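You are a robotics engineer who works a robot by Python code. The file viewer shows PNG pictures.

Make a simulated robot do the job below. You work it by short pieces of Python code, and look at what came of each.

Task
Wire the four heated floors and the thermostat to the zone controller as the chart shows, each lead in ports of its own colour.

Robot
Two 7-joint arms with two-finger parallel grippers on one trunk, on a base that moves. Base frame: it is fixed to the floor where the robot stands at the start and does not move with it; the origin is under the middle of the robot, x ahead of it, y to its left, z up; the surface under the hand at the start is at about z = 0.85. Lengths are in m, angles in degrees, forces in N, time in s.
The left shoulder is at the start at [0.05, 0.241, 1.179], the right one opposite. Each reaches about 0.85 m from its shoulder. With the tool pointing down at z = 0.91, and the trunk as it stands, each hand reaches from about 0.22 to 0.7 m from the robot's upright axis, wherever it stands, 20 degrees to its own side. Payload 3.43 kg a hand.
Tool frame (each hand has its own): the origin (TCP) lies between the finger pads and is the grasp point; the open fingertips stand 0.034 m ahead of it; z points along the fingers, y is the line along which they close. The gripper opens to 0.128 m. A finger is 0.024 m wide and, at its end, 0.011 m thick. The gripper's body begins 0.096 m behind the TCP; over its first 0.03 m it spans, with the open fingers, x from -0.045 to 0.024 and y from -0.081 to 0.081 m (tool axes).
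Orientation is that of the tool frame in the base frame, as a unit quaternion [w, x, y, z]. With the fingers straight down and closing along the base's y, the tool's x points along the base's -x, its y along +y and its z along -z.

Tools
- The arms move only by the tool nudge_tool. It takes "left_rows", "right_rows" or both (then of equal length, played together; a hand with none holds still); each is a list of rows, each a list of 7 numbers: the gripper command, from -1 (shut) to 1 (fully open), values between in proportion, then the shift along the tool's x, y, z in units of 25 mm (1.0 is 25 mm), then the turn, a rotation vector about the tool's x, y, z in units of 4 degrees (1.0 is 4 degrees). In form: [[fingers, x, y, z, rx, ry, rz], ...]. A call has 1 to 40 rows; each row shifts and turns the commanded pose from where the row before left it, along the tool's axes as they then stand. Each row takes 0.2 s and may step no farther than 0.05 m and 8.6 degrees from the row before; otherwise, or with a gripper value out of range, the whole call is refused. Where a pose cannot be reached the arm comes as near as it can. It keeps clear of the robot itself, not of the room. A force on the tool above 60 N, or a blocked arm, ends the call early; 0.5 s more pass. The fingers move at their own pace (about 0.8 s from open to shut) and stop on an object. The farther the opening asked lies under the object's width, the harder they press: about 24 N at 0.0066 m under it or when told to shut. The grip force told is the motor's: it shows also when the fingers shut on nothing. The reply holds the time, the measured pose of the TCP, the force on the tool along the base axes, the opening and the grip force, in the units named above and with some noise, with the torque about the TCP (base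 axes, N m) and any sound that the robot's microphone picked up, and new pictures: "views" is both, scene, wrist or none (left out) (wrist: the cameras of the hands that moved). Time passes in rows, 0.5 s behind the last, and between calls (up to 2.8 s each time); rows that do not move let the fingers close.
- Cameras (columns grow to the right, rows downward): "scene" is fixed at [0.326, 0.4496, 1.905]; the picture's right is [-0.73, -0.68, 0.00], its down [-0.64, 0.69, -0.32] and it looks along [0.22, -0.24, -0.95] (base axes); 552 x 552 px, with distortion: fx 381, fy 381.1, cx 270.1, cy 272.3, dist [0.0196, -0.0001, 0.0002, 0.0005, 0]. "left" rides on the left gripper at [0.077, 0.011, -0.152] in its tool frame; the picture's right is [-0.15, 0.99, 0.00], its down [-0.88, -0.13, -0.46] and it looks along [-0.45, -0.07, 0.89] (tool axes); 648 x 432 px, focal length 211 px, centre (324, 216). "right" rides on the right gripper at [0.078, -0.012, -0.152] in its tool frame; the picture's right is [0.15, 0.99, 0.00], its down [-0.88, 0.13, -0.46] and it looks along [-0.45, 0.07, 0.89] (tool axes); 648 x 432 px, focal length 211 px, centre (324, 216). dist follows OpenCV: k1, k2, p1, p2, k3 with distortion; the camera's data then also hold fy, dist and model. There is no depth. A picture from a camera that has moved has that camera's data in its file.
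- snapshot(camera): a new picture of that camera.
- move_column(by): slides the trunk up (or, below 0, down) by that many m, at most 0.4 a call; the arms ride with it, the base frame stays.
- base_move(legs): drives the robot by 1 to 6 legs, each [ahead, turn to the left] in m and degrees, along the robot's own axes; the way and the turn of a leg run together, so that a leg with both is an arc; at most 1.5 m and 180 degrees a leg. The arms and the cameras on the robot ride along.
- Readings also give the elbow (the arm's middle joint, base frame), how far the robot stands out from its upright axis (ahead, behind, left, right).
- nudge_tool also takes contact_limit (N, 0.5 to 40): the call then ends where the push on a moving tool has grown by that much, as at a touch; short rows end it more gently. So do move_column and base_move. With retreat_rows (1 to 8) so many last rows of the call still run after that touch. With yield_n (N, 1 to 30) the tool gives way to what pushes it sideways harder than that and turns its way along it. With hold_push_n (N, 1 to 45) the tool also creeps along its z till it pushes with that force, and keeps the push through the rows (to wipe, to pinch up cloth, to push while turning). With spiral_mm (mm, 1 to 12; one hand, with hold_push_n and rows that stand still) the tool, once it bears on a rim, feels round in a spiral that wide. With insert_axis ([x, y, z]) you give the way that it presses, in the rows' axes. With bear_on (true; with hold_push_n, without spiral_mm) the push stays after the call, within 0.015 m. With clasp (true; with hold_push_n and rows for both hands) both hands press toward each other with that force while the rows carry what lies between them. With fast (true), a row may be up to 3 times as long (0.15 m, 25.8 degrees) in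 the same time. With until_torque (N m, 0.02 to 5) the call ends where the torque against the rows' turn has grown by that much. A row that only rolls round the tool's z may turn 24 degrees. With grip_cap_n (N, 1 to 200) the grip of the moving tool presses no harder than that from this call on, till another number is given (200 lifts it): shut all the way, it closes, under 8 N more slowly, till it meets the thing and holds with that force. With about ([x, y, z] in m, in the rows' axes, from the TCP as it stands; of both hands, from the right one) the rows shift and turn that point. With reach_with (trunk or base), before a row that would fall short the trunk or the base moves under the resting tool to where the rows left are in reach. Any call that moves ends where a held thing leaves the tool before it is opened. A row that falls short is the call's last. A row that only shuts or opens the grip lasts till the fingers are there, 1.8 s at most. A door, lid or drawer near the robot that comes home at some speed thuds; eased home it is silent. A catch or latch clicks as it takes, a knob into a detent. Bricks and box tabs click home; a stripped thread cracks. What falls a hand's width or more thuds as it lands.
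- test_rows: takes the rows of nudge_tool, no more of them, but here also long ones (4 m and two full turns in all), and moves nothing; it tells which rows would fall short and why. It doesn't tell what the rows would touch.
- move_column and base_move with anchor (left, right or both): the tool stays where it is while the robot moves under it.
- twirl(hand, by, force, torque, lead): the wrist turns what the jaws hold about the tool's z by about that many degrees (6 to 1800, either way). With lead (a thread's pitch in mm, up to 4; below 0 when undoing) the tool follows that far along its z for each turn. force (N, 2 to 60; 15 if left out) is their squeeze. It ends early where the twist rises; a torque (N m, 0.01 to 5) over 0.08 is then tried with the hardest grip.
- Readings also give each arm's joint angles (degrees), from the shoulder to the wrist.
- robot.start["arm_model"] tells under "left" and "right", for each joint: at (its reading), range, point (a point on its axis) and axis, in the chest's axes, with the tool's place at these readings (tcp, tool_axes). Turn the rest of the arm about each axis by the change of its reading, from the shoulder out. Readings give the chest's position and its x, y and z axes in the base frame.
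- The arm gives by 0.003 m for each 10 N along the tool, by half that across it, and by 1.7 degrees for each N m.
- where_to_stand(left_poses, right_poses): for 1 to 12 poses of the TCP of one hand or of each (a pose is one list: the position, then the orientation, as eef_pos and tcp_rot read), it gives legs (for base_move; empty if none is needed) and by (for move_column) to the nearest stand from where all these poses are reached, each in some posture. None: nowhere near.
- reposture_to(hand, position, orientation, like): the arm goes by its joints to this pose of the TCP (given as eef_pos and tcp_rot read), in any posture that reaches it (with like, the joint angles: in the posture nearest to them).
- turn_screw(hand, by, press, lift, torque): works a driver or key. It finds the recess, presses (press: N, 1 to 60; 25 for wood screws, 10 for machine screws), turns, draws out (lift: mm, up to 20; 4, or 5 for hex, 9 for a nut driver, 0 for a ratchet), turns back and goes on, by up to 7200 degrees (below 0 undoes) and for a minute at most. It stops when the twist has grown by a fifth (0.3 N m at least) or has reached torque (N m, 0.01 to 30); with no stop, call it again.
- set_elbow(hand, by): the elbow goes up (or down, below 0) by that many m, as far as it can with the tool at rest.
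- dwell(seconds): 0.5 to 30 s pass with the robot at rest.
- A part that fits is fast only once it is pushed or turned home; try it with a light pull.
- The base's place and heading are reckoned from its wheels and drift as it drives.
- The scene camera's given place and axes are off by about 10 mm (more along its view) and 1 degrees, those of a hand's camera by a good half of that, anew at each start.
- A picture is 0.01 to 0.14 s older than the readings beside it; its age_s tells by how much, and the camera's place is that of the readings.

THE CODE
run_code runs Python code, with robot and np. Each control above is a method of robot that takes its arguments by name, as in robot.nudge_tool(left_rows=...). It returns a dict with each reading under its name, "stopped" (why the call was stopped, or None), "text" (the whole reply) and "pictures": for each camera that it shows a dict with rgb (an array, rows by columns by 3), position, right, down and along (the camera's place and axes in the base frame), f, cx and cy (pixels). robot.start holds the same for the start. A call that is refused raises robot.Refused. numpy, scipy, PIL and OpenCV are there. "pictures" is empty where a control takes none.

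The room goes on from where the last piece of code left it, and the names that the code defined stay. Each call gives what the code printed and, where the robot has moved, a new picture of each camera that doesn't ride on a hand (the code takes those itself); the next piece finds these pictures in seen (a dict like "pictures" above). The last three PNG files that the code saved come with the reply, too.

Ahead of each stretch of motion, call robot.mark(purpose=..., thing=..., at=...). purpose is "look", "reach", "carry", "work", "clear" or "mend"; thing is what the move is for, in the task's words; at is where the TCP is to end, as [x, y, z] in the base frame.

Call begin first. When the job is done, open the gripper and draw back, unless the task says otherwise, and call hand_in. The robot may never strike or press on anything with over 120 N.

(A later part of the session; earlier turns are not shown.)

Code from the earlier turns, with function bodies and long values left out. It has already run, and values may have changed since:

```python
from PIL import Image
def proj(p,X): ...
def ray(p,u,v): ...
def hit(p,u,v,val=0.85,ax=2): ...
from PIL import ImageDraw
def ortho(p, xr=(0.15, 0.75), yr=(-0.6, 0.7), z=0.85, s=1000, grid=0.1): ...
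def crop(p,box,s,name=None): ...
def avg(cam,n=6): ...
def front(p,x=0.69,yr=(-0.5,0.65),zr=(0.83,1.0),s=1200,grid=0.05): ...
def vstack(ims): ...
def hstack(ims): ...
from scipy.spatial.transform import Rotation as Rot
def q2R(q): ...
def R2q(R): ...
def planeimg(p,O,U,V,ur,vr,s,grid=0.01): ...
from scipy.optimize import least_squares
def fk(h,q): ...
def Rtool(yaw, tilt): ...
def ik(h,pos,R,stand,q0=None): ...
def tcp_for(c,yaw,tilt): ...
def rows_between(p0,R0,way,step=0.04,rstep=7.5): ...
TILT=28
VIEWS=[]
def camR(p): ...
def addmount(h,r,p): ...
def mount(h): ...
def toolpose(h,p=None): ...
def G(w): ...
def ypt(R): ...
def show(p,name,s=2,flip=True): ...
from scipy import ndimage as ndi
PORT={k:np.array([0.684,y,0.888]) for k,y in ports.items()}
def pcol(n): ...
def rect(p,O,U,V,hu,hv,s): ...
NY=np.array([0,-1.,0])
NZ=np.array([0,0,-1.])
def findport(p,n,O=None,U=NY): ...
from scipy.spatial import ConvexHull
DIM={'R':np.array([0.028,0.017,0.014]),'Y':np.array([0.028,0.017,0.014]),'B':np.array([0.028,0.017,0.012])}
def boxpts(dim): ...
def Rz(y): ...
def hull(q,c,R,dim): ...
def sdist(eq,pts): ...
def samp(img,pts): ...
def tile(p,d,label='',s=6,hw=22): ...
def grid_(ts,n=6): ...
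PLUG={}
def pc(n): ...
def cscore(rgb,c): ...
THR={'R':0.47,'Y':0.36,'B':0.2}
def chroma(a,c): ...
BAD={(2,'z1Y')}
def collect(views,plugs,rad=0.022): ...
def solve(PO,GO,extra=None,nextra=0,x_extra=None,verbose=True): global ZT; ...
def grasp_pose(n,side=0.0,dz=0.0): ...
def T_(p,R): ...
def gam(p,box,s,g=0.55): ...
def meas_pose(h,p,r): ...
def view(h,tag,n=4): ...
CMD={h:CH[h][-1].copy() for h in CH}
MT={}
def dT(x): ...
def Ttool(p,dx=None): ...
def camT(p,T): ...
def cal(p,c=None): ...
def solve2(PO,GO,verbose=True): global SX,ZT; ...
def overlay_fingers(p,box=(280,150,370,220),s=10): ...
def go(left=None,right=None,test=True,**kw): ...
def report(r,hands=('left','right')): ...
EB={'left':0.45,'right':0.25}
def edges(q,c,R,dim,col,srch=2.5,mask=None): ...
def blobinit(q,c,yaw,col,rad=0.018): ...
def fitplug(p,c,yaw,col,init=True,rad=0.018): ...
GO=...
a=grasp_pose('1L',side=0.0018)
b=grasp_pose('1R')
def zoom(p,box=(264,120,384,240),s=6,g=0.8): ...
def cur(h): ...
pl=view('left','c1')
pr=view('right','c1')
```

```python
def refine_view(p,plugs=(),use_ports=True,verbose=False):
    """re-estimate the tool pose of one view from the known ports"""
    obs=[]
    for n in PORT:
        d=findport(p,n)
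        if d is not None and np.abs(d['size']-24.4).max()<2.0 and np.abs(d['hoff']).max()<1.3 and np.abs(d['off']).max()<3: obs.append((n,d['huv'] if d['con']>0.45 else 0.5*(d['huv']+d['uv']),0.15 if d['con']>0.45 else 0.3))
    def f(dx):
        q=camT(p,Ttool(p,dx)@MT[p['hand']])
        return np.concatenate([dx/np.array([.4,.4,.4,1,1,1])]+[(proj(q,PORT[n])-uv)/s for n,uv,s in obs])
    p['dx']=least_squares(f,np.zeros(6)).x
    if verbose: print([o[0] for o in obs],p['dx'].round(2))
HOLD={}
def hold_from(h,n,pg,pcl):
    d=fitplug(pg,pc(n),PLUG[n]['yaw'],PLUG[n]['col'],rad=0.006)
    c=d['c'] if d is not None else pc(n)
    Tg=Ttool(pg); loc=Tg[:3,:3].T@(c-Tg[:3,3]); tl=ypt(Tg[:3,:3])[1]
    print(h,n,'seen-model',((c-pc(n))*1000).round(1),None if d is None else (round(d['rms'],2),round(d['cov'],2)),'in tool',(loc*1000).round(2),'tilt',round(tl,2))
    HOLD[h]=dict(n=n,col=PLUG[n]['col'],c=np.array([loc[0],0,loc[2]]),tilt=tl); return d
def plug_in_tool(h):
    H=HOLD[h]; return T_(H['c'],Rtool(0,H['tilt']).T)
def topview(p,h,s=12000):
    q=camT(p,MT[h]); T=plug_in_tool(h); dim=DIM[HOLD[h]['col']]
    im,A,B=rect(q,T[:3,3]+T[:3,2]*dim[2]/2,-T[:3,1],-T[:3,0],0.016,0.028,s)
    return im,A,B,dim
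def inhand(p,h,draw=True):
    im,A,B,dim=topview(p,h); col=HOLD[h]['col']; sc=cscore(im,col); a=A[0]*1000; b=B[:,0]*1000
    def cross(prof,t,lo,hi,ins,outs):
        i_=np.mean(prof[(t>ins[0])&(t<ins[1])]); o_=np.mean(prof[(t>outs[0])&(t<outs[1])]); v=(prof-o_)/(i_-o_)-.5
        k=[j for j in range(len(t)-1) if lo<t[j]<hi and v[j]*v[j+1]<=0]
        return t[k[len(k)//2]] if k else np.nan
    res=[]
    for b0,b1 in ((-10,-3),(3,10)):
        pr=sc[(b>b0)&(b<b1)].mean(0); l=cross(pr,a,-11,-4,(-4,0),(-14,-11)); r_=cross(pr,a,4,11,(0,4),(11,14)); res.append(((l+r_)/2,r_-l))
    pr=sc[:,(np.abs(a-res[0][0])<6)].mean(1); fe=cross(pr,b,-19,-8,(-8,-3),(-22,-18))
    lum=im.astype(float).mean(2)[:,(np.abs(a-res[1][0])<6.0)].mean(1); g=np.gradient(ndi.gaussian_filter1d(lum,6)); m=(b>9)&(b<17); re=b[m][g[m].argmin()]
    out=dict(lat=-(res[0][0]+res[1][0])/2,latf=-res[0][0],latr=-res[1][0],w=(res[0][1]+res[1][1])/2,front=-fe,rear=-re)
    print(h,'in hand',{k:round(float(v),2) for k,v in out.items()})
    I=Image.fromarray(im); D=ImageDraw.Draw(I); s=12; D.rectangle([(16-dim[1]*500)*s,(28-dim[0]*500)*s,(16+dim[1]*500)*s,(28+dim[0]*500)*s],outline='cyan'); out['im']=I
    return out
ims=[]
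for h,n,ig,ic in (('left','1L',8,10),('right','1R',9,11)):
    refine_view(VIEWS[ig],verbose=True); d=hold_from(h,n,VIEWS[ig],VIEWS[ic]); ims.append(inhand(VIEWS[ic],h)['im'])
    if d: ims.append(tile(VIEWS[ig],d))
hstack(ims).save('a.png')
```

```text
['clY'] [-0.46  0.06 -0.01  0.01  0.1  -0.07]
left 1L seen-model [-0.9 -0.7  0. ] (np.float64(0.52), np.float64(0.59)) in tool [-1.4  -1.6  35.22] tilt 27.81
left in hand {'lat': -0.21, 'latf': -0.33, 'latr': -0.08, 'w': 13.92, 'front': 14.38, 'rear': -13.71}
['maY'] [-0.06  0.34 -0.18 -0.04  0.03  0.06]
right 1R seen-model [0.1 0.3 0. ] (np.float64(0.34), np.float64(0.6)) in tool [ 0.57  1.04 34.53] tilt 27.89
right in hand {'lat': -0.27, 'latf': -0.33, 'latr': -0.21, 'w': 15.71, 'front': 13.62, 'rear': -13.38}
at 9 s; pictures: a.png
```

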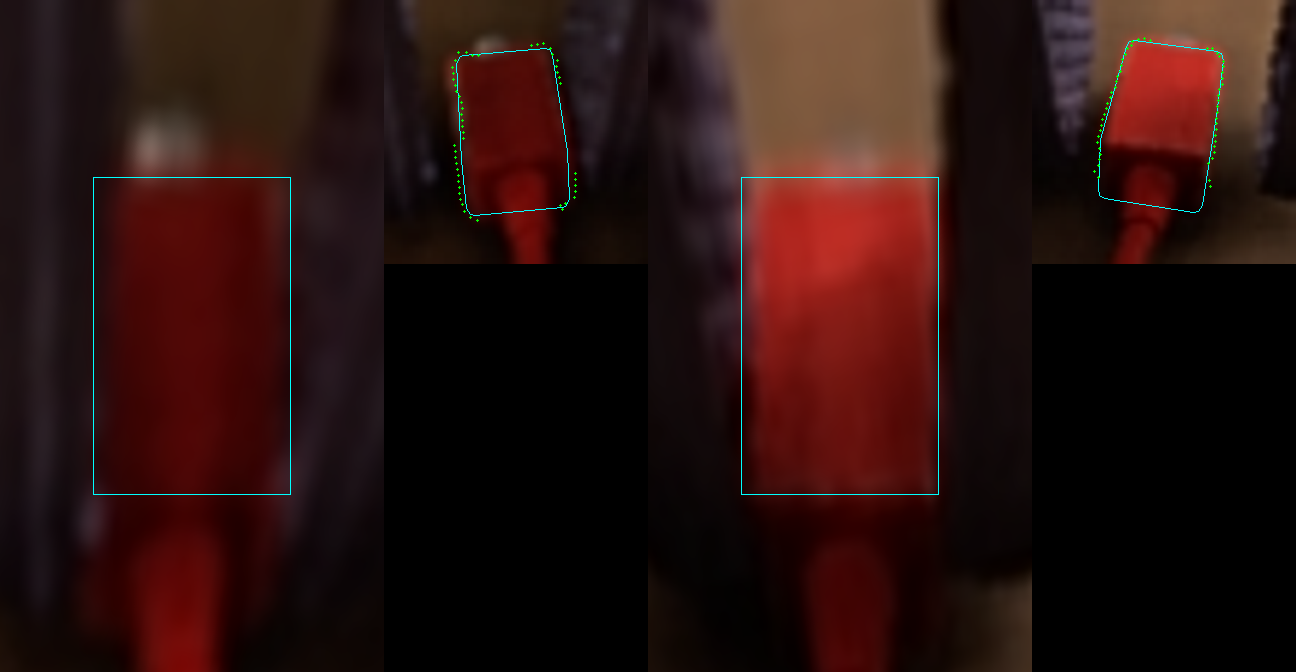

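```python
from scipy.interpolate import PchipInterpolator, CubicSpline
HOLD['left']['c'][1]=0.0006; HOLD['right']['c'][1]=-0.00035
PINL={'R':0.0095,'Y':0.013,'B':0.012}
TP=np.array([0,0,0.034])
def tip(h): T=CMD[h]; return T[:3,3]+T[:3,:3]@TP
def key(h): y=ypt(CMD[h][:3,:3]); return np.r_[tip(h),y[0],y[1]]
def pose_of(k): R=Rtool(k[3],k[4] if len(k)>4 else TILT); return np.array(k[:3])-R@TP,R
def key_of(p,R): y=ypt(R); return np.r_[p+R@TP,y[0],y[1]]
def curve(h,keys,grip,n=None,vmax=0.045,wmax=8.0,start=None):
    """smooth way of the fingertips through keys [x,y,z,yaw(,tilt)]; grip: value or function of the share done"""
    K=np.array([key(h) if start is None else start]+[np.r_[k,TILT] if len(k)==4 else np.array(k,float) for k in keys])
    d=np.maximum(np.linalg.norm(np.diff(K[:,:3],axis=0),axis=1)/vmax,np.abs(np.diff(K[:,3],axis=0))/wmax)+0.15
    s=np.r_[0,np.cumsum(d)]; f=PchipInterpolator(s/s[-1],K,axis=0)
    for m in ([n] if n else range(2,41)):
        u=np.arange(m+1)/m; u=0.55*u+0.45*(3*u*u-2*u**3); Ps=[pose_of(k) for k in f(u)]
        ok=all(np.linalg.norm(Ps[i+1][0]-Ps[i][0])<vmax+0.003 and np.degrees(Rot.from_matrix(Ps[i][1].T@Ps[i+1][1]).magnitude())<wmax+0.4 for i in range(m))
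        if ok: break
    return [(Ps[i][0],Ps[i][1],grip(u[i]) if callable(grip) else grip,1) for i in range(1,m+1)]
def both(kl,kr,gl,gr,nmin=0):
    n=max(len(curve('left',kl,gl)),len(curve('right',kr,gr)),nmin)
    return dict(left=curve('left',kl,gl,n),right=curve('right',kr,gr,n))
def port_key(h,port,gap,dy=0,dz=0,yaw=0):
    """fingertip key that puts the held plug's pin gap before the port"""
    H=HOLD[h]; R=Rtool(yaw,H['tilt']); F=Rz(yaw)
    c=PORT[port]-F[:,0]*(gap+PINL[H['col']]+DIM[H['col']][0]/2)+np.array([0,dy,dz])
    return key_of(c-R@H['c'],R)
kr=port_key('right','maR',0.012); kl=port_key('left','z4R',0.03,dy=0.07,dz=0.02)
print(kl,kr)
robot.mark(purpose='carry',thing='red lead to MARBLE HEAT and ZONE 4 HEAT',at=pose_of(kr)[0].round(3).tolist())
w=both([[0.640,0.448,0.905,87],[0.60,0.32,0.955,48],kl],[[0.622,-0.178,0.90,-88],[0.615,-0.135,0.92,-45],kr],-1,-1); print(len(w['left']))
go(**w)
pl=view('left','p1'); pr=view('right','p1'); hstack([zoom(pl),zoom(pr)]).save('a.png'); show(pr,'b.png')
```

```text
[ 0.6244  0.1324  0.9106 -0.     27.8105] [ 0.6447 -0.0899  0.8909 -0.     27.8924]
17
t 12.9 stopped: None chest [0.0003, -0.0005, 1.1786]
  left [0.6093 0.1308 0.9412] -cmd [ 0.8 -1.6  0.5] [-0.07 27.58 -0.11] F [-0.7, 0.5, 0.8] w 0.0151 g 23.7 q [90, 30, -95, 89, -115, 72, -116]
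  right [ 0.6286 -0.0908  0.9215] -cmd [-0.2 -0.9  0.6] [-0.02 28.38 -0.01] F [0.5, -1.1, -0.3] w 0.0149 g 24.3 q [95, 20, -106, 80, -110, 64, -112]
at 13 s; pictures: scene, a.png, b.png
```

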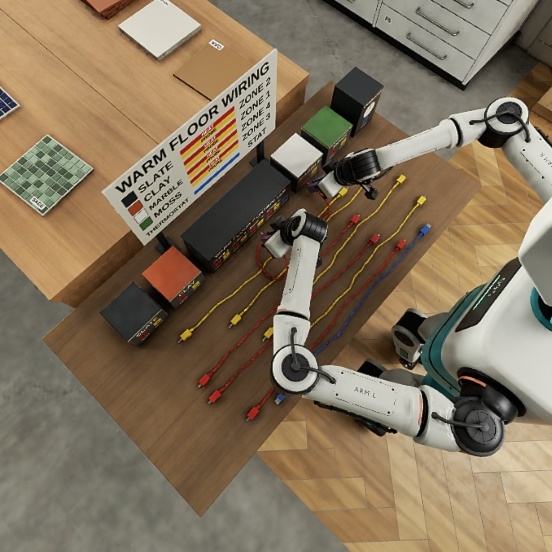

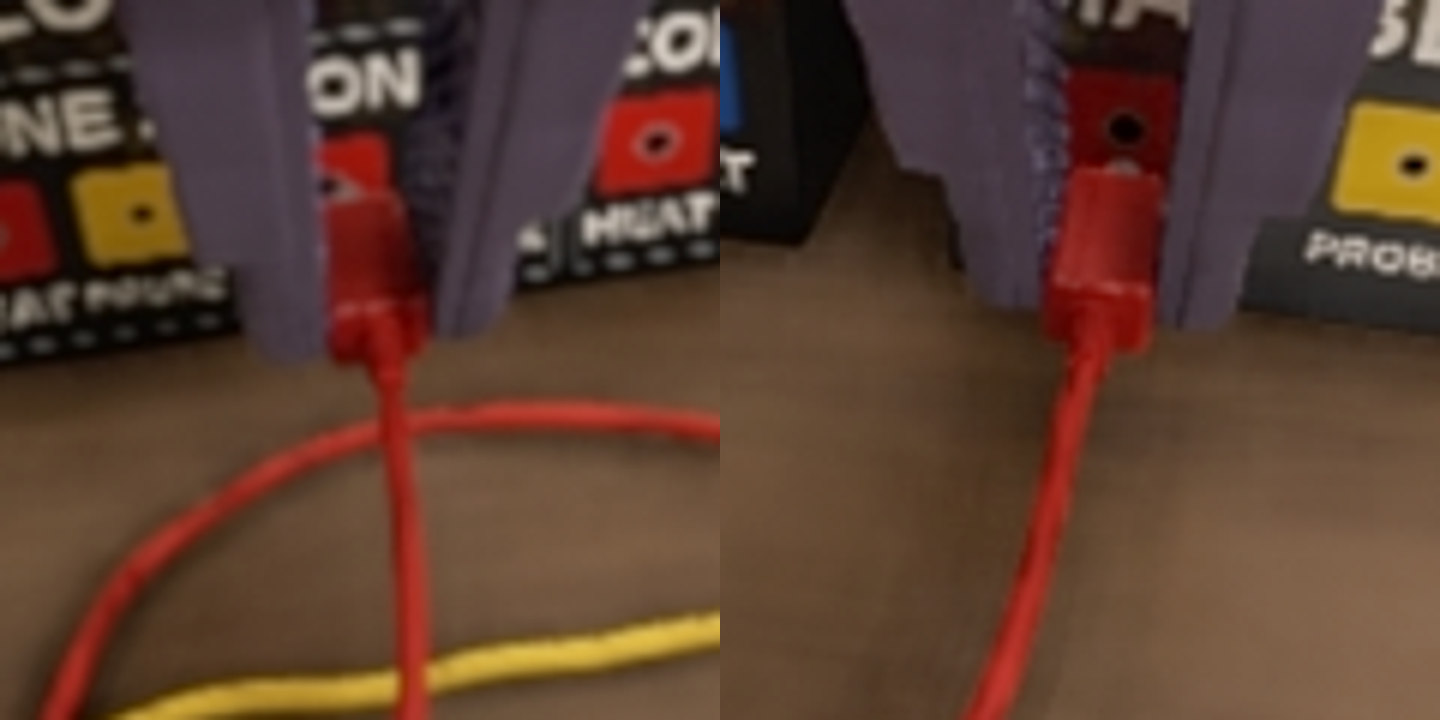

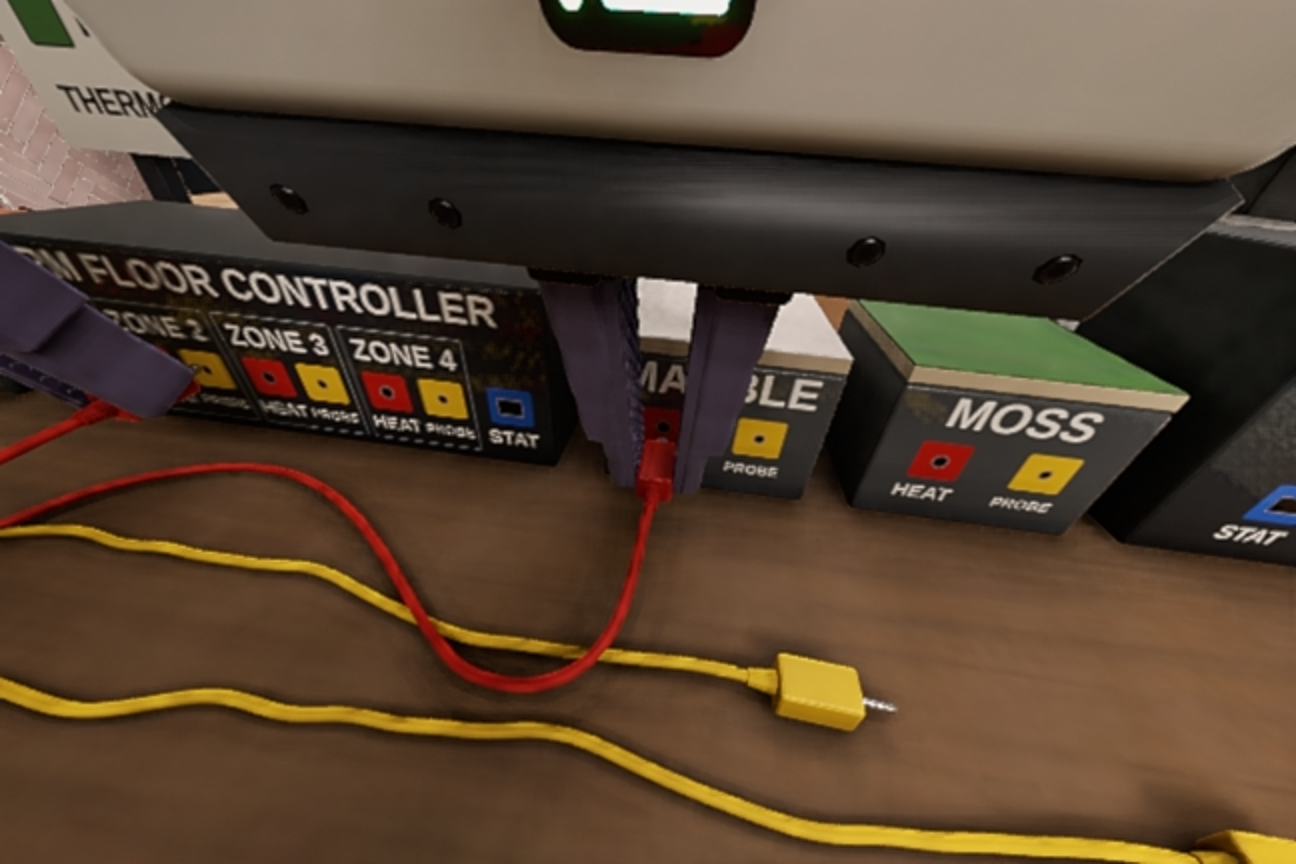

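```python
show(pl,'b.png')
def findhole(p,n,rad=0.0):
    q=cal(p); O=PORT[n].copy(); col=pcol(n)
    for it in range(3):
        im,A,B=rect(q,O,NY,NZ,0.012,0.012,8000)
        ch=im[...,2 if col=='B' else 0].astype(float)
        if col=='B': inner=(np.abs(A)<0.0075)&(np.abs(B)<0.0045); ring=(np.abs(A)<0.004)&(B<-0.0055)&(B>-0.009)
        else:
            r0={'R':0.0042,'Y':0.0035}[col]; inner=np.hypot(A,B)<r0; ring=(np.hypot(A,B)>r0)&(np.hypot(A,B)<r0+0.002)&(B<0.001)
        hi=np.median(ch[ring]); lo=ch[inner].min(); w=np.clip((hi-ch)-0.35*(hi-lo),0,None)*inner
        a,b=(A*w).sum()/max(w.sum(),1e-9),(B*w).sum()/max(w.sum(),1e-9); O=O+a*NY+b*NZ
    return proj(q,O),O-PORT[n],im
def align(p,port,verbose=True,usehole=True):
    """tool pose from ports in the picture, the target hole weighted most; returns the pin tip's offset from the hole"""
    h=p['hand']; obs=[]
    for n in PORT:
        if n==port or n in globals().get('USED',()): continue
        d=findport(p,n)
        if d is not None and np.abs(d['size']-24.4).max()<1.6 and np.abs(d['hoff']).max()<1.3 and np.abs(d['off']).max()<3 and d['con']>0.45: obs.append((n,d['huv'],0.2))
    def fit(obs):
        def f(dx):
            q=camT(p,Ttool(p,dx)@MT[h])
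            return np.concatenate([dx/np.array([.4,.4,.4,1,1,1])]+[(proj(q,PORT[n])-uv)/s for n,uv,s in obs])
        p['dx']=least_squares(f,np.zeros(6),loss='soft_l1',f_scale=2).x
    fit(obs); uv,off,im=findhole(p,port)
    if usehole and np.abs(off).max()<0.0015: fit(obs+[(port,uv,0.12)])
    T=Ttool(p)@plug_in_tool(h); col=HOLD[h]['col']; tipw=T[:3,3]+T[:3,0]*(DIM[col][0]/2+PINL[col])
    e=tipw-PORT[port]; ang=Rot.from_matrix(T[:3,:3]).as_euler('zyx',degrees=True)
    if verbose: print(h,port,'seen',[o[0] for o in obs],'hole off',(off*1000).round(2),'dx',p['dx'].round(2),'\n  pin-hole mm',(e*1000).round(2),'yaw,pitch,roll',ang.round(2))
    q=cal(p); box=(294,160,354,230); s=10; I=zoom(p,box,s,0.7).rotate(180); D=ImageDraw.Draw(I); U=lambda X:tuple((proj(q,X)-np.array(box[:2])+.5)*s)
    dim=DIM[col]; D.polygon([U(T[:3,3]+T[:3,:3]@(np.array(v)*dim/2)) for v in((1,1,1),(1,-1,1),(-1,-1,1),(-1,1,1))],outline='cyan')
    r0={'R':.00275,'Y':.00175,'B':.00225}[col]
    D.polygon([U(tipw+r0*(np.cos(a)*T[:3,1]+np.sin(a)*T[:3,2])) for a in np.arange(0,6.28,.3)],outline='lime')
    D.polygon([U(PORT[port]+r0*(np.cos(a)*NY+np.sin(a)*NZ)) for a in np.arange(0,6.28,.3)],outline='yellow')
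    return e,ang,I.rotate(180)
e,ang,I=align(pr,'maR'); o1=inhand(pr,'right'); o2=inhand(pl,'left'); hstack([I,o1['im'],o2['im']]).save('a.png')
S=avg('scene',3); ortho(S,(0.25,0.75),(-0.45,0.6),z=0.857,s=1400).save('c.png')
```

```text
right maR seen ['z3Y', 'z4Y'] hole off [ 0.   -0.61  0.04] dx [ 0.2   0.52  1.16  0.75  0.18 -0.15] 
  pin-hole mm [-11.56  -0.4   -0.21] yaw,pitch,roll [-0.04 -0.48 -0.06]
right in hand {'lat': 0.13, 'latf': 0.17, 'latr': 0.08, 'w': 14.67, 'front': 13.79, 'rear': -15.37}
left in hand {'lat': -0.27, 'latf': -0.96, 'latr': 0.42, 'w': 13.12, 'front': 8.04, 'rear': -14.54}
at 13 s; pictures: b.png, a.png, c.png
```

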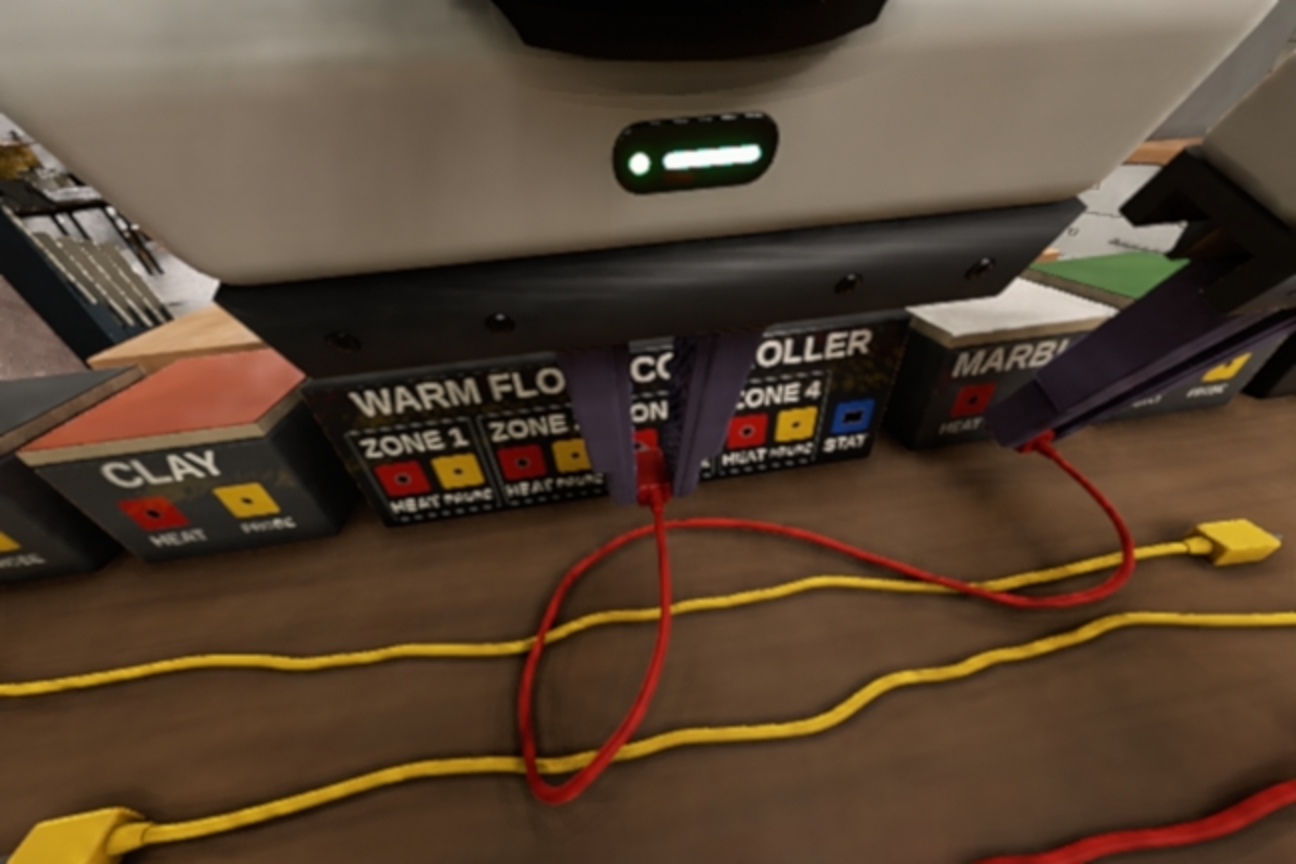

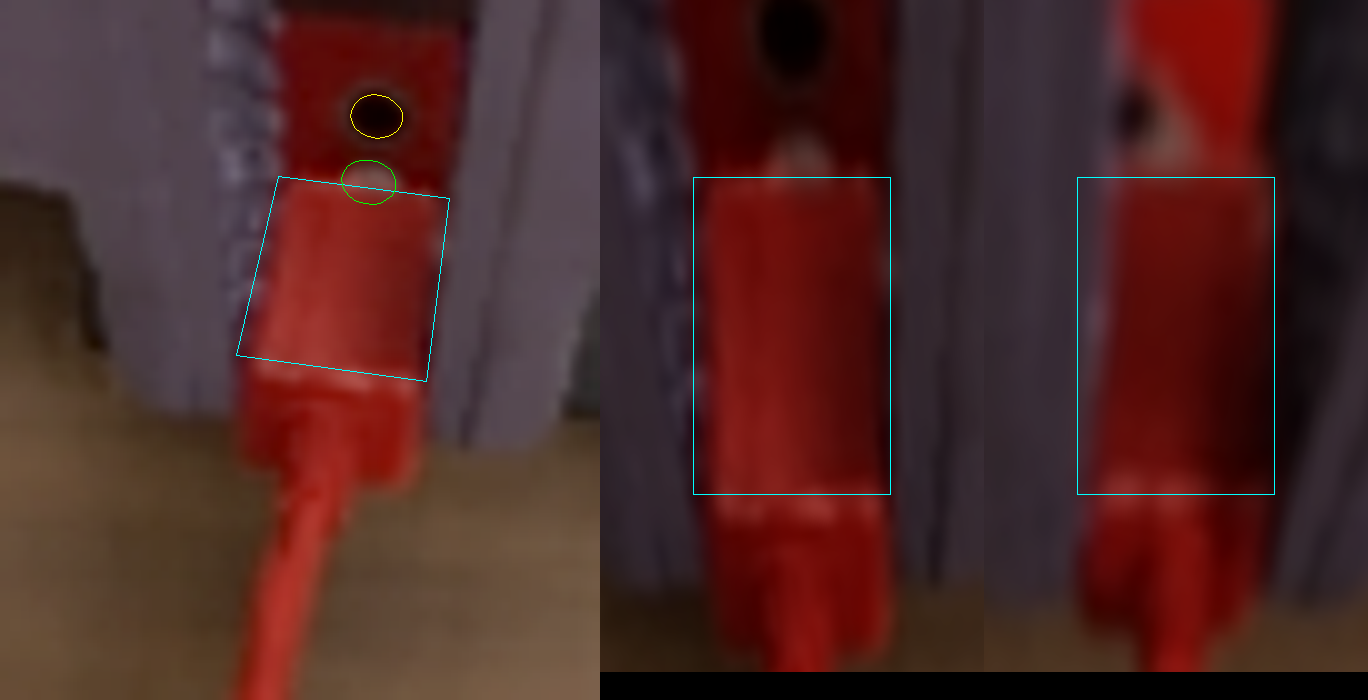

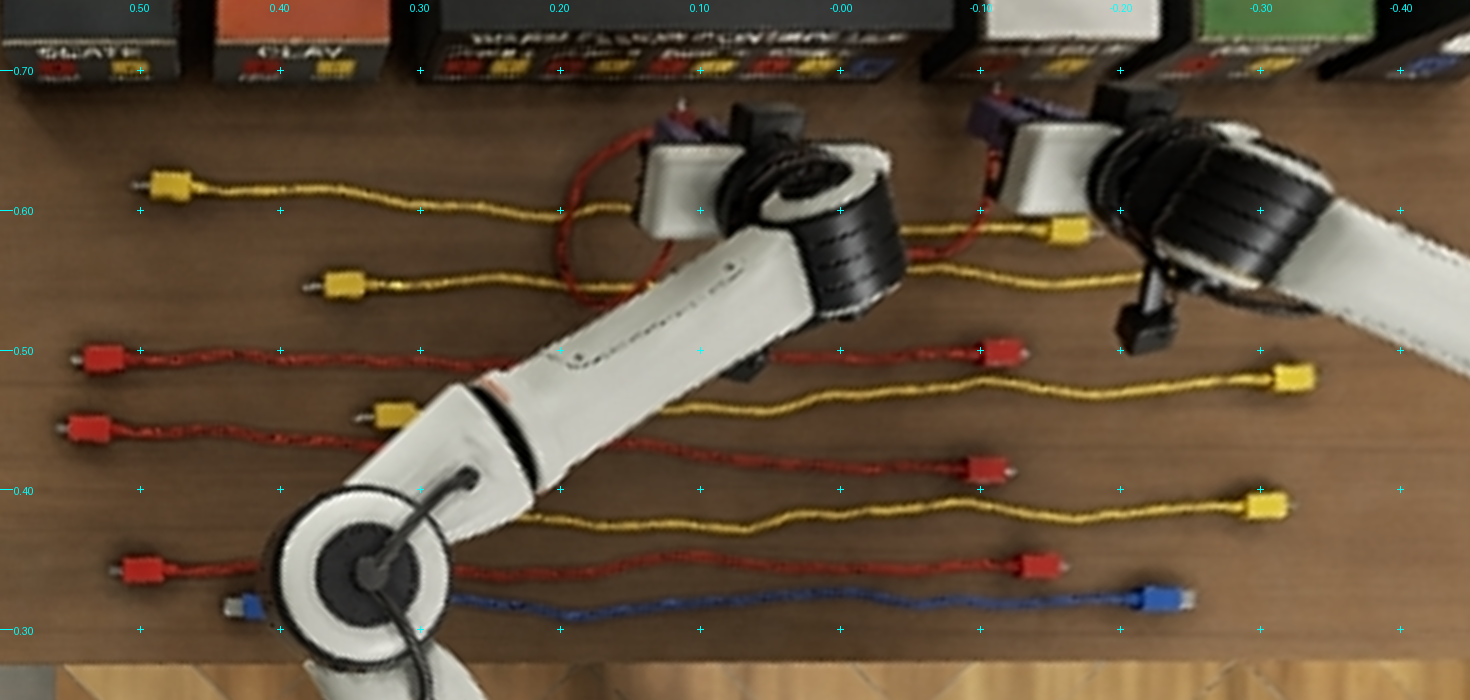

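```python
def shifted(h,d,R=None):
    p,R0=cur(h); return p+np.array(d),R0 if R is None else R
def push(h,port,e,over=0.002,limit=12,yaw=0):
    col=HOLD[h]['col']; p,R=cur(h); F=Rz(yaw); el=F.T@e
    p1=p+F@np.array([-el[0]-0.003,-el[1],-el[2]]); p2=p1+F[:,0]*(0.003+PINL[col]+over)
    robot.mark(purpose='work',thing=f"press the plug home in {NAME[port]}",at=(p2-F[:,0]*over).round(3).tolist())
    n=int(np.ceil((0.003+PINL[col]+over)/0.0025))
    return go(**{h:[(p1,R,-1,2),(p2,R,-1,n),(p2,R,-1,2)]},contact_limit=limit)
NAME={n:{'sl':'SLATE','cl':'CLAY','ma':'MARBLE','mo':'MOSS','z1':'ZONE 1','z2':'ZONE 2','z3':'ZONE 3','z4':'ZONE 4'}[n[:2]]+(' HEAT' if n[2]=='R' else ' PROBE') for n in PORT if n not in('stat','th')}
NAME.update(stat='controller STAT',th='thermostat STAT')
r=push('right','maR',e)
pr=view('right','i1'); e,ang,I=align(pr,'maR',usehole=False); hstack([I,zoom(pr)]).save('a.png')
```

```text
t 15.3 stopped: stopped in row 10 (right hand): the force on the tool changed by as much as was asked; the commanded pose now lies on the row's line, as far along as the tool got chest [-0.0008, -0.0009, 1.1792]
  >> stopped in row 10 (right hand): the force on the tool changed by as much as was asked; the commanded pose now lies on the row's line, as far along as the tool got
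  right [ 0.6478 -0.0895  0.9223] -cmd [-4.1  0.   1.2] [-0.2  27.32 -0.27] F [0.9, -0.5, 1.7] w 0.0149 g 23.4 q [94, 17, -105, 73, -107, 64, -117]
right maR seen [] hole off [ 0.   -7.53 -4.2 ] dx [0. 0. 0. 0. 0. 0.] 
  pin-hole mm [6.62 0.11 1.03] yaw,pitch,roll [-0.2   0.58 -0.27]
at 15 s; pictures: scene, a.png
```

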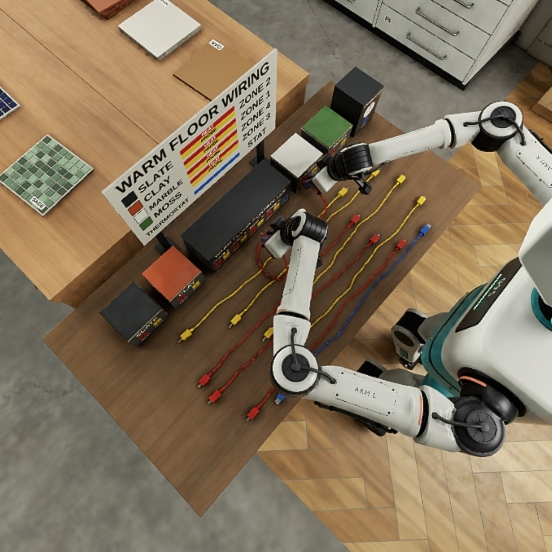

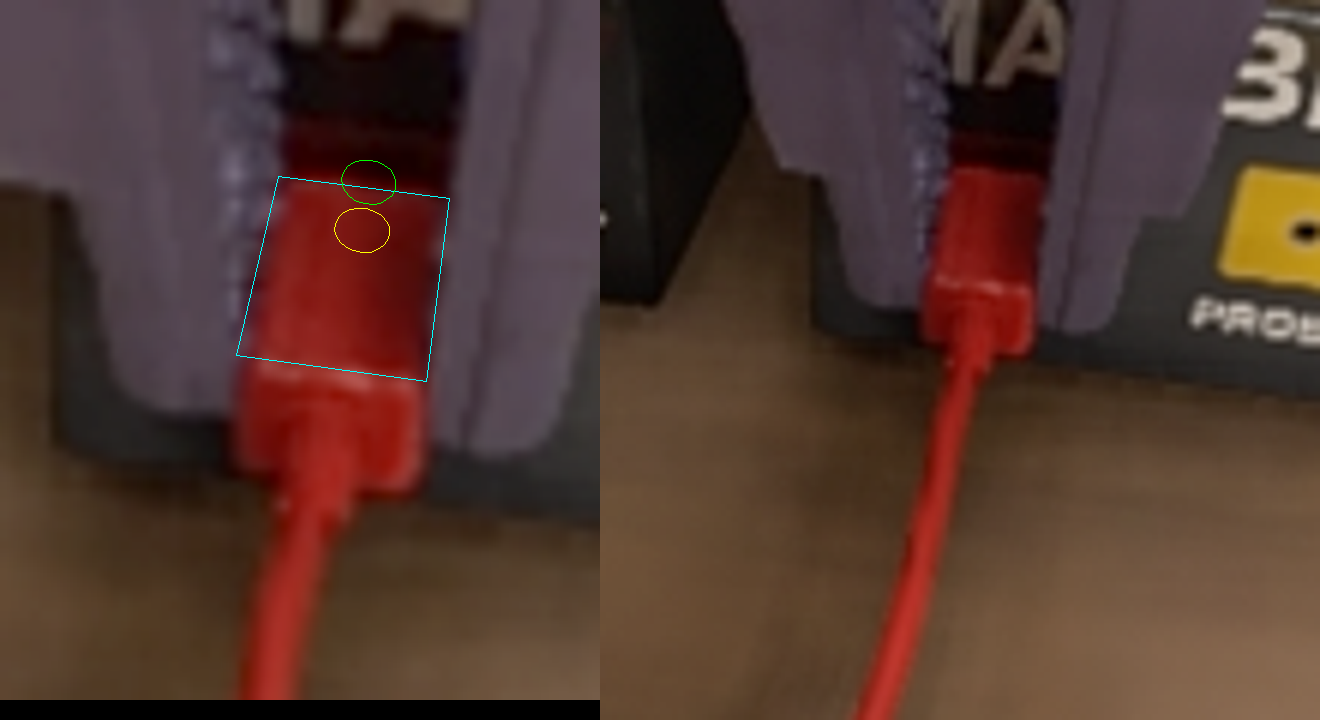

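```python
print(r['text'])
pl2=view('left','i1'); 
def zoomat(p,X,hw=30,s=10,g=0.7):
    u,v=proj(cal(p),X); return zoom(p,(int(u-hw),int(v-hw),int(u+hw),int(v+hw)),s,g)
hstack([zoomat(pl2,PORT['maR']-[0.01,0,0]),zoomat(pl,PORT['maR']-[0.01,0,0])]).save('a.png')
for n in ('maY','moR','moY','z4Y','z4R','stat'):
    for p in (VIEWS[13],pr):
        d=findport(p,n); print(n,p['tag'],None if d is None else (d['off'].round(2),d['hoff'].round(2),d['size'].round(1),round(d['con'],2)))
show(pr,'b.png')
```

```text
t: 15.3
left_eef_pos: [0.609, 0.1313, 0.9412]
left_tcp_rot: [0.238, 0.0, 0.971, -0.001]
left_force: [-1.0, -0.2, 0.9]
left_mean force: [-0.5, 0.55, -0.44]
left_ft_torque: [-0.01, 0.01, 0.01]
left_gripper_width: 0.0151
left_grip_force: 24.0
left_joint angles: [90.1, 29.8, -95.1, 88.8, -114.6, 71.5, -115.8]
left_elbow: [0.3315, 0.3785, 1.1766]
right_eef_pos: [0.6475, -0.0896, 0.9217]
right_tcp_rot: [0.236, 0.001, 0.972, -0.003]
right_force: [0.9, -0.5, 1.7]
right_mean force: [-11.97, -1.74, 1.59]
right_ft_torque: [-0.03, -0.03, -0.07]
right_gripper_width: 0.0149
right_grip_force: 23.4
right_joint angles: [93.9, 17.2, -105.3, 72.8, -106.9, 63.5, -117.1]
right_elbow: [0.3509, -0.3142, 1.1948]
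right joints allow a turn about the tool's z of: [320.0, -50.0]
trunk travel left (down, up): [-0.35, 0.051]
robot x, y, heading: [-0.0008, -0.0029, 0.0]
stands out: [0.673, 0.28, 0.442, 0.385]
chest position: [-0.0008, -0.0009, 1.1792]
chest axes: [[1.0, 0.0001, 0.0003], [-0.0001, 1.0, 0.0], [-0.0003, 0.0, 1.0]]
stopped in row 10 (right hand): the force on the tool changed by as much as was asked; the commanded pose now lies on the row's line, as far along as the tool got
maY p1 (array([-0.21, -0.29]), array([0.03, 0.14]), array([24.1, 22.1]), np.float64(1.0))
maY i1 (array([-0.14, -1.57]), array([-0.03,  0.17]), array([23.8, 22. ]), np.float64(1.0))
moR p1 (array([-0.72, -0.54]), array([0.22, 0.21]), array([23.9, 22.1]), np.float64(1.0))
moR i1 (array([-1.27, -1.88]), array([0.23, 0.2 ]), array([23.7, 22. ]), np.float64(1.0))
moY p1 (array([-0.9 , -0.41]), array([0.3 , 0.15]), array([24. , 22.2]), np.float64(0.96))
moY i1 (array([-1.82, -1.84]), array([0.36, 0.19]), array([23.9, 22.1]), np.float64(0.96))
z4Y p1 (array([ 0.38, -0.29]), array([-0.22,  0.18]), array([24.3, 22.8]), np.float64(0.92))
z4Y i1 (array([ 1.2 , -1.33]), array([-0.26,  0.18]), array([24.3, 22.6]), np.float64(0.96))
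z4R p1 (array([ 0.39, -0.26]), array([-0.34,  0.17]), array([24.3, 22.7]), np.float64(1.0))
z4R i1 (array([ 1.35, -1.26]), array([-0.42,  0.12]), array([24.2, 22.5]), np.float64(1.0))
stat p1 (array([0.36, 0.07]), array([-0.11, -0.29]), array([24.2, 22. ]), np.float64(1.0))
stat i1 (array([ 1.04, -1.37]), array([-0.21,  0.1 ]), array([24.1, 22.5]), np.float64(1.0))
at 15 s; pictures: a.png, b.png
```

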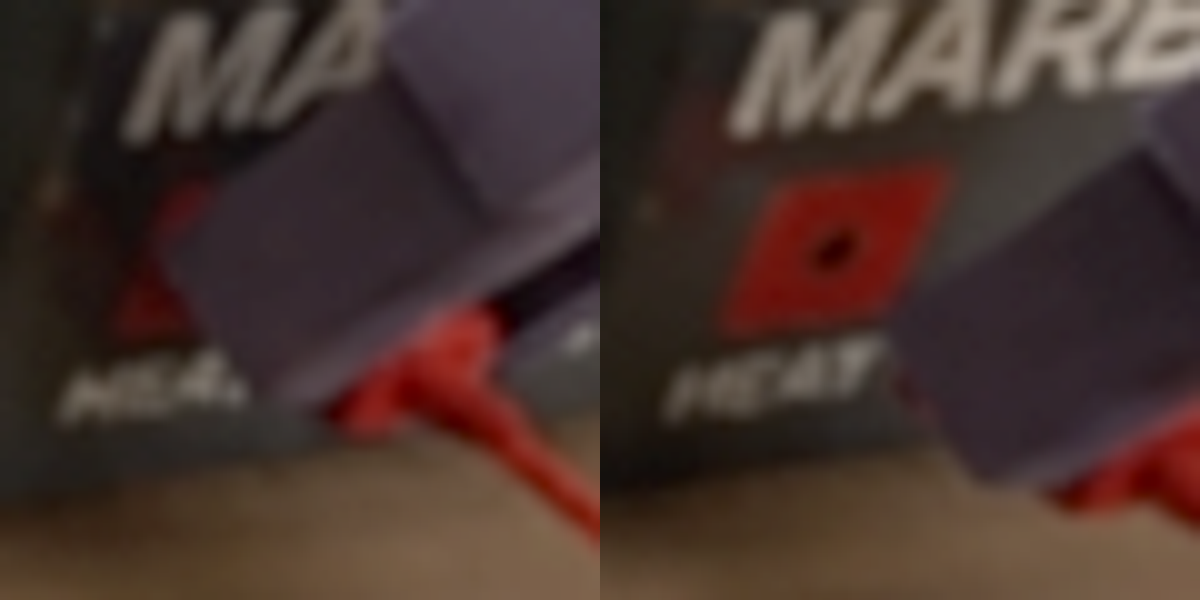

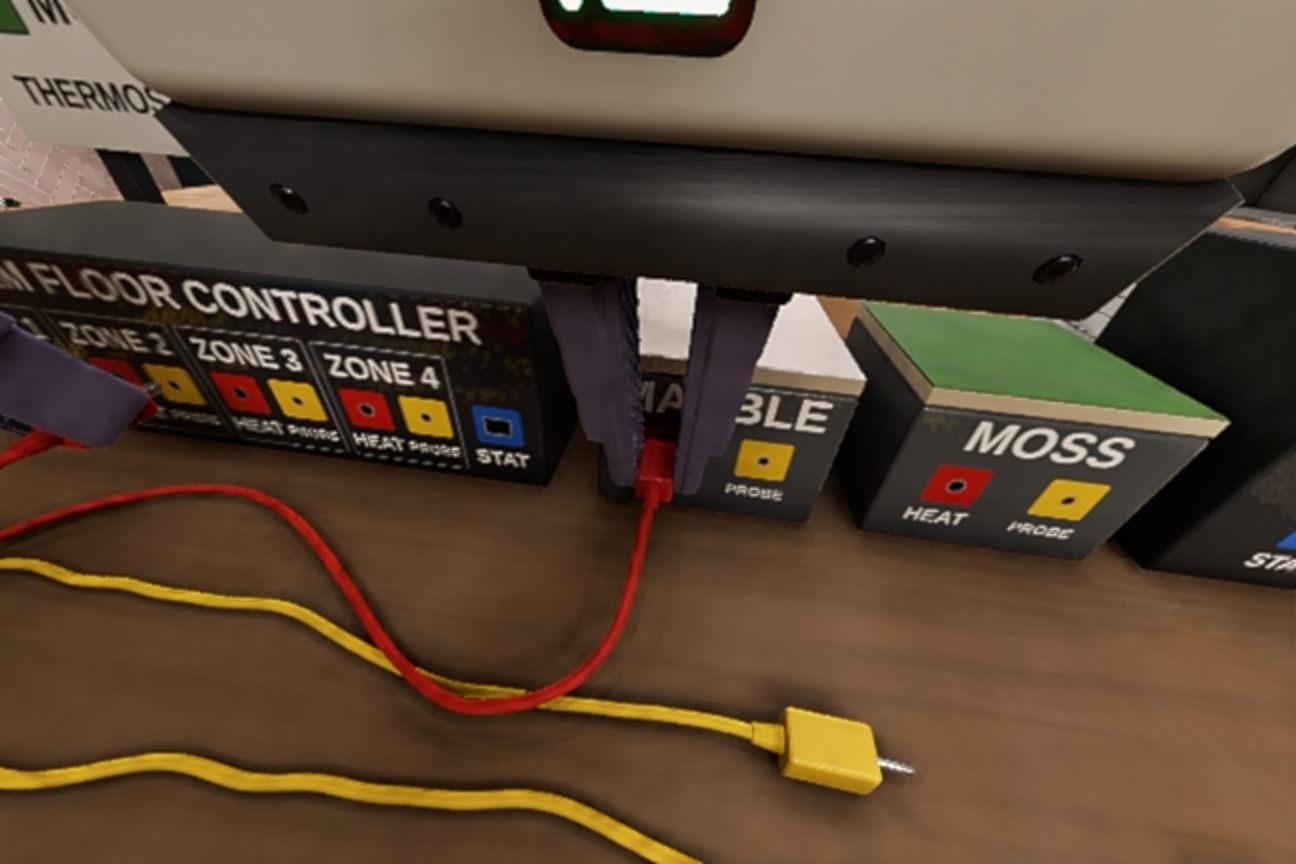

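```python
print([(i,p['hand'],p['tag'],p['age_s']) for i,p in enumerate(VIEWS)])
GO_keep=GO
USED={'maR'}
def collect_ports(views):
    PO=[]
    for i in views:
        p=VIEWS[i]
        for n in PORT:
            if (i,n) in BAD: continue
            d=findport(p,n)
            if d is not None and abs(d['size'][0]-24.3)<1.6 and abs(d['size'][1]-23.3)<2.2 and np.abs(d['hoff']).max()<1.1 and np.abs(d['off']).max()<4: PO.append((i,n,d))
    return PO
PO=collect_ports([0,1,2,3,4,5,6,7,8,9,12,13,14]); print([(i,n) for i,n,d in PO if i>5])
solve2(PO,GO_keep)
```

```text
[(0, 'left', 'start', 0.084), (1, 'right', 'start', 0.09), (2, 'left', 'w1', 0.087), (3, 'right', 'w1', 0.094), (4, 'left', 'w2', 0.101), (5, 'right', 'w2', 0.107), (6, 'left', 'h1', 0.094), (7, 'right', 'h1', 0.1), (8, 'left', 'g1', 0.105), (9, 'right', 'g1', 0.077), (10, 'left', 'c1', 0.09), (11, 'right', 'c1', 0.096), (12, 'left', 'p1', 0.099), (13, 'right', 'p1', 0.106), (14, 'right', 'i1', 0.087), (15, 'left', 'i1', 0.08)]
[(7, 'maR'), (7, 'maY'), (8, 'clY'), (9, 'maR'), (9, 'maY'), (12, 'clR'), (12, 'clY'), (12, 'z1R'), (12, 'z1Y'), (12, 'z2R'), (12, 'z4R'), (12, 'z4Y'), (12, 'stat'), (12, 'maR'), (13, 'z3R'), (13, 'z3Y'), (13, 'z4R'), (13, 'z4Y'), (13, 'stat'), (13, 'maY'), (13, 'moR'), (13, 'moY'), (14, 'z3R'), (14, 'z3Y'), (14, 'z4R'), (14, 'z4Y'), (14, 'stat'), (14, 'maY'), (14, 'moR'), (14, 'moY')]
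{'port': 0.33, 'plug': 1.55, 'view': 0.78, 'screw': 0.46, 'pr': 0.34}
left [  71.    13.7 -159.9] change [-0.3  0.4  0.  -0.3  0.3 -0.3] sd [0.26 0.83 0.6  0.91 0.72 0.58]
right [  72.6   -7.7 -146.3] change [ 0.2  0.6 -0.3  0.1 -1.   0.4] sd [0.19 0.83 0.59 0.8  0.75 0.56]
ZT 0.8526 1.09 {'R': [26.3, 16.3, 12.7], 'Y': [26.5, 17.1, 13.9], 'B': [26.1, 16.4, 13.4]} sx [  20.5 -105.7   55.1   30.3   19.7 -116.1   66. ] eb [0.4713 0.3028]
{'slR': [678.6, 549.7, 891.0], 'slY': [678.6, 499.8, 891.0], 'clR': [678.6, 410.3, 891.0], 'clY': [678.6, 360.0, 891.1], 'z1R': [678.8, 273.0, 891.0], 'z1Y': [678.9, 241.0, 891.0], 'z2R': [678.9, 203.0, 891.0], 'z2Y': [678.9, 171.0, 891.0], 'z3R': [678.9, 132.9, 891.0], 'z3Y': [679.0, 100.8, 891.0], 'z4R': [679.0, 62.7, 891.0], 'z4Y': [679.1, 30.7, 891.0], 'stat': [679.1, -7.4, 891.0], 'maR': [679.3, -90.5, 891.0], 'maY': [679.3, -140.5, 890.9], 'moR': [679.3, -230.5, 891.0], 'moY': [679.4, -280.5, 891.0], 'th': [679.0, -390.3, 891.0]}
{'1L': [649.8, 452.4, 86.9], '1R': [624.7, -179.6, -91.5], '2L': [606.3, 474.1, 86.5], '2R': [573.7, -158.0, -92.8], '3L': [536.6, 352.2, 90.9], '3R': [543.8, -280.9, -91.6], '4L': [485.0, 520.8, 89.8], '4R': [488.2, -111.3, -90.0], '5L': [444.8, 316.5, 92.4], '5R': [469.9, -315.5, -87.6], '6L': [436.3, 531.1, 86.3], '6R': [405.8, -100.2, -92.5], '7L': [366.7, 337.2, 95.0], '7R': [380.2, -296.2, -92.7], '8L': [336.7, 493.8, 90.2], '8R': [338.2, -138.0, -91.9], '9L': [310.6, 409.5, 91.8], '9R': [314.5, -223.8, -89.6]}
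{0: [-0.3, 0.1, 0.1, -0.3, -0.2, -0.4], 1: [0.4, -0.1, -0.2, -0.2, -0.0, -0.9], 2: [-0.2, -0.0, 0.4, 0.8, 1.2, 0.5], 3: [0.4, 0.8, 0.1, -0.2, 0.5, -0.8], 4: [0.5, 0.2, -0.0, 0.2, 0.1, 1.0], 5: [-0.7, -0.2, -0.2, 0.3, -0.7, 0.5], 6: [-0.4, 0.2, -0.8, -1.2, -0.8, 0.3], 7: [-0.4, 0.6, 0.3, -0.1, -0.7, 0.1], 8: [-0.1, -0.1, -0.0, -0.0, 0.0, -0.1], 9: [-0.1, 0.1, -0.5, -0.2, -0.2, -0.0], 12: [-0.1, 0.0, 0.2, 0.3, 0.0, -0.9], 13: [0.1, 0.2, 0.9, 0.7, 0.2, 0.1], 14: [1.0, -0.0, -0.1, 0.1, 0.3, 1.0]}
at 15 s; pictures: none, as the robot has not moved
```

```python
def plugrect(i,n,dz):
    p=VIEWS[i]; F=Rz(PLUG[n]['yaw']); c=pc(n)+[0,0,dz]
    return planeimg(cal(p),c,F[:,0],-F[:,1],(-0.03,0.032),(-0.014,0.014),8000,grid=0.005)
rows=[]
for i,n in ((3,'6R'),(3,'4R'),(13,'2R'),(2,'5L'),(1,'9R'),(1,'6R')):
    rows.append(hstack([plugrect(i,n,0),plugrect(i,n,0.0064)]))
vstack(rows).save('a.png')
```

```text
at 15 s; pictures: a.png
```

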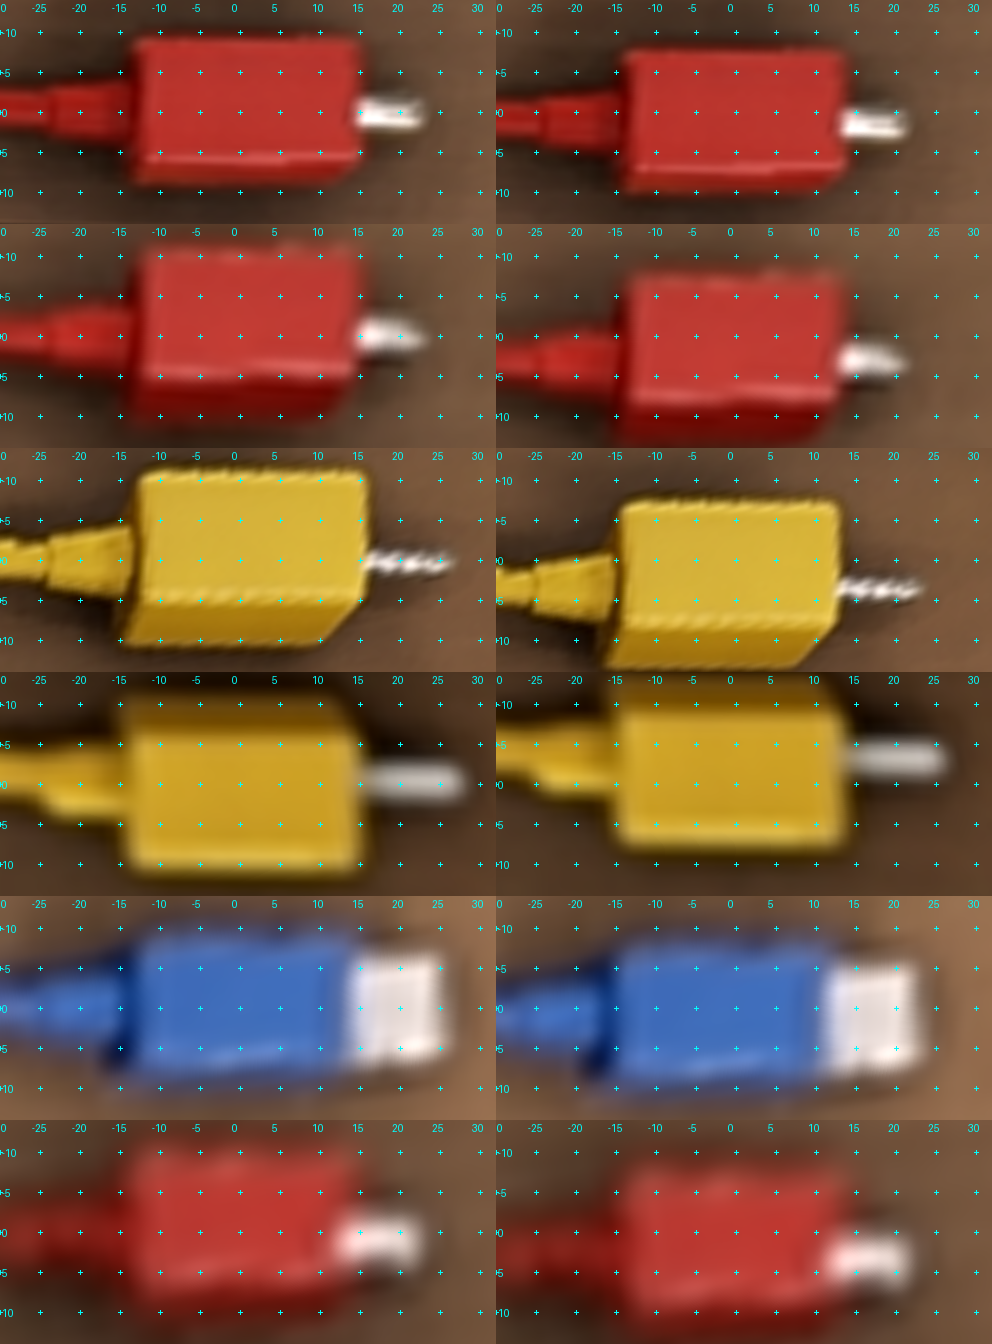

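```python
for h,n,ig,ic in (('left','1L',8,10),('right','1R',9,11)): hold_from(h,n,VIEWS[ig],VIEWS[ic])
HOLD['left']['c'][1]=0.0002; HOLD['right']['c'][1]=-0.0001
HALF=0.0137; TIPL={'R':0.023,'Y':0.027,'B':0.025}
def gapnow(h,port,p):
    T=Ttool(p)@plug_in_tool(h); e=T[:3,3]+T[:3,0]*HALF-PORT[port]; print('  plug face - port mm',(e*1000).round(2)); return e
def pose_from_ports(p):
    obs=[]
    for n in PORT:
        if n in USED: continue
        d=findport(p,n)
        if d is not None and abs(d['size'][0]-24.3)<1.6 and abs(d['size'][1]-23.3)<2.2 and np.abs(d['hoff']).max()<1.1 and np.abs(d['off']).max()<4 and d['con']>0.4: obs.append((n,d['huv'],0.15))
    return obs
def fitview(p,obs):
    def f(dx):
        q=camT(p,Ttool(p,dx)@MT[p['hand']])
        return np.concatenate([dx/np.array([.45,.45,.45,1,1,1])]+[(proj(q,PORT[n])-uv)/s for n,uv,s in obs])
    p['dx']=least_squares(f,np.zeros(6),loss='soft_l1',f_scale=2.5).x
gapnow('right','maR',pr)
t=shifted('right',[0.0055,0,-0.0003])
r=go(right=[(*t,-1,3),(*t,-1,3)]); print(r.get('right_mean force'),r['right_ft_torque'])
pr=view('right','i1b'); fitview(pr,pose_from_ports(pr)); print(pr['dx']); gapnow('right','maR',pr); hstack([zoom(VIEWS[14],(294,150,354,230),10,0.6),zoom(pr,(294,150,354,230),10,0.6)]).save('a.png')
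```

```text
left 1L seen-model [-0.8 -1.3  0. ] (np.float64(0.54), np.float64(0.58)) in tool [-1.5  -1.84 34.32] tilt 27.8
right 1R seen-model [-0.1  0.4  0. ] (np.float64(0.34), np.float64(0.6)) in tool [ 0.15  1.14 34.18] tilt 27.9
  plug face - port mm [-3.17  0.53  0.42]
t 16.5 stopped: None chest [-0.0017, -0.0004, 1.1789]
  right [ 0.648  -0.0892  0.9236] -cmd [-5.3  0.4  1.6] [-0.34 26.72 -0.42] F [-8.9, -1.8, 3.3] w 0.0149 g 23.5 q [94, 17, -105, 71, -106, 64, -118]
[-8.89, -2.33, 3.64] [-0.09, 0.14, -0.08]
[ 0.4216 -0.2287  1.2001 -0.1558  0.1472  1.0477]
  plug face - port mm [-2.24  0.57  0.5 ]
at 17 s; pictures: scene, a.png
```

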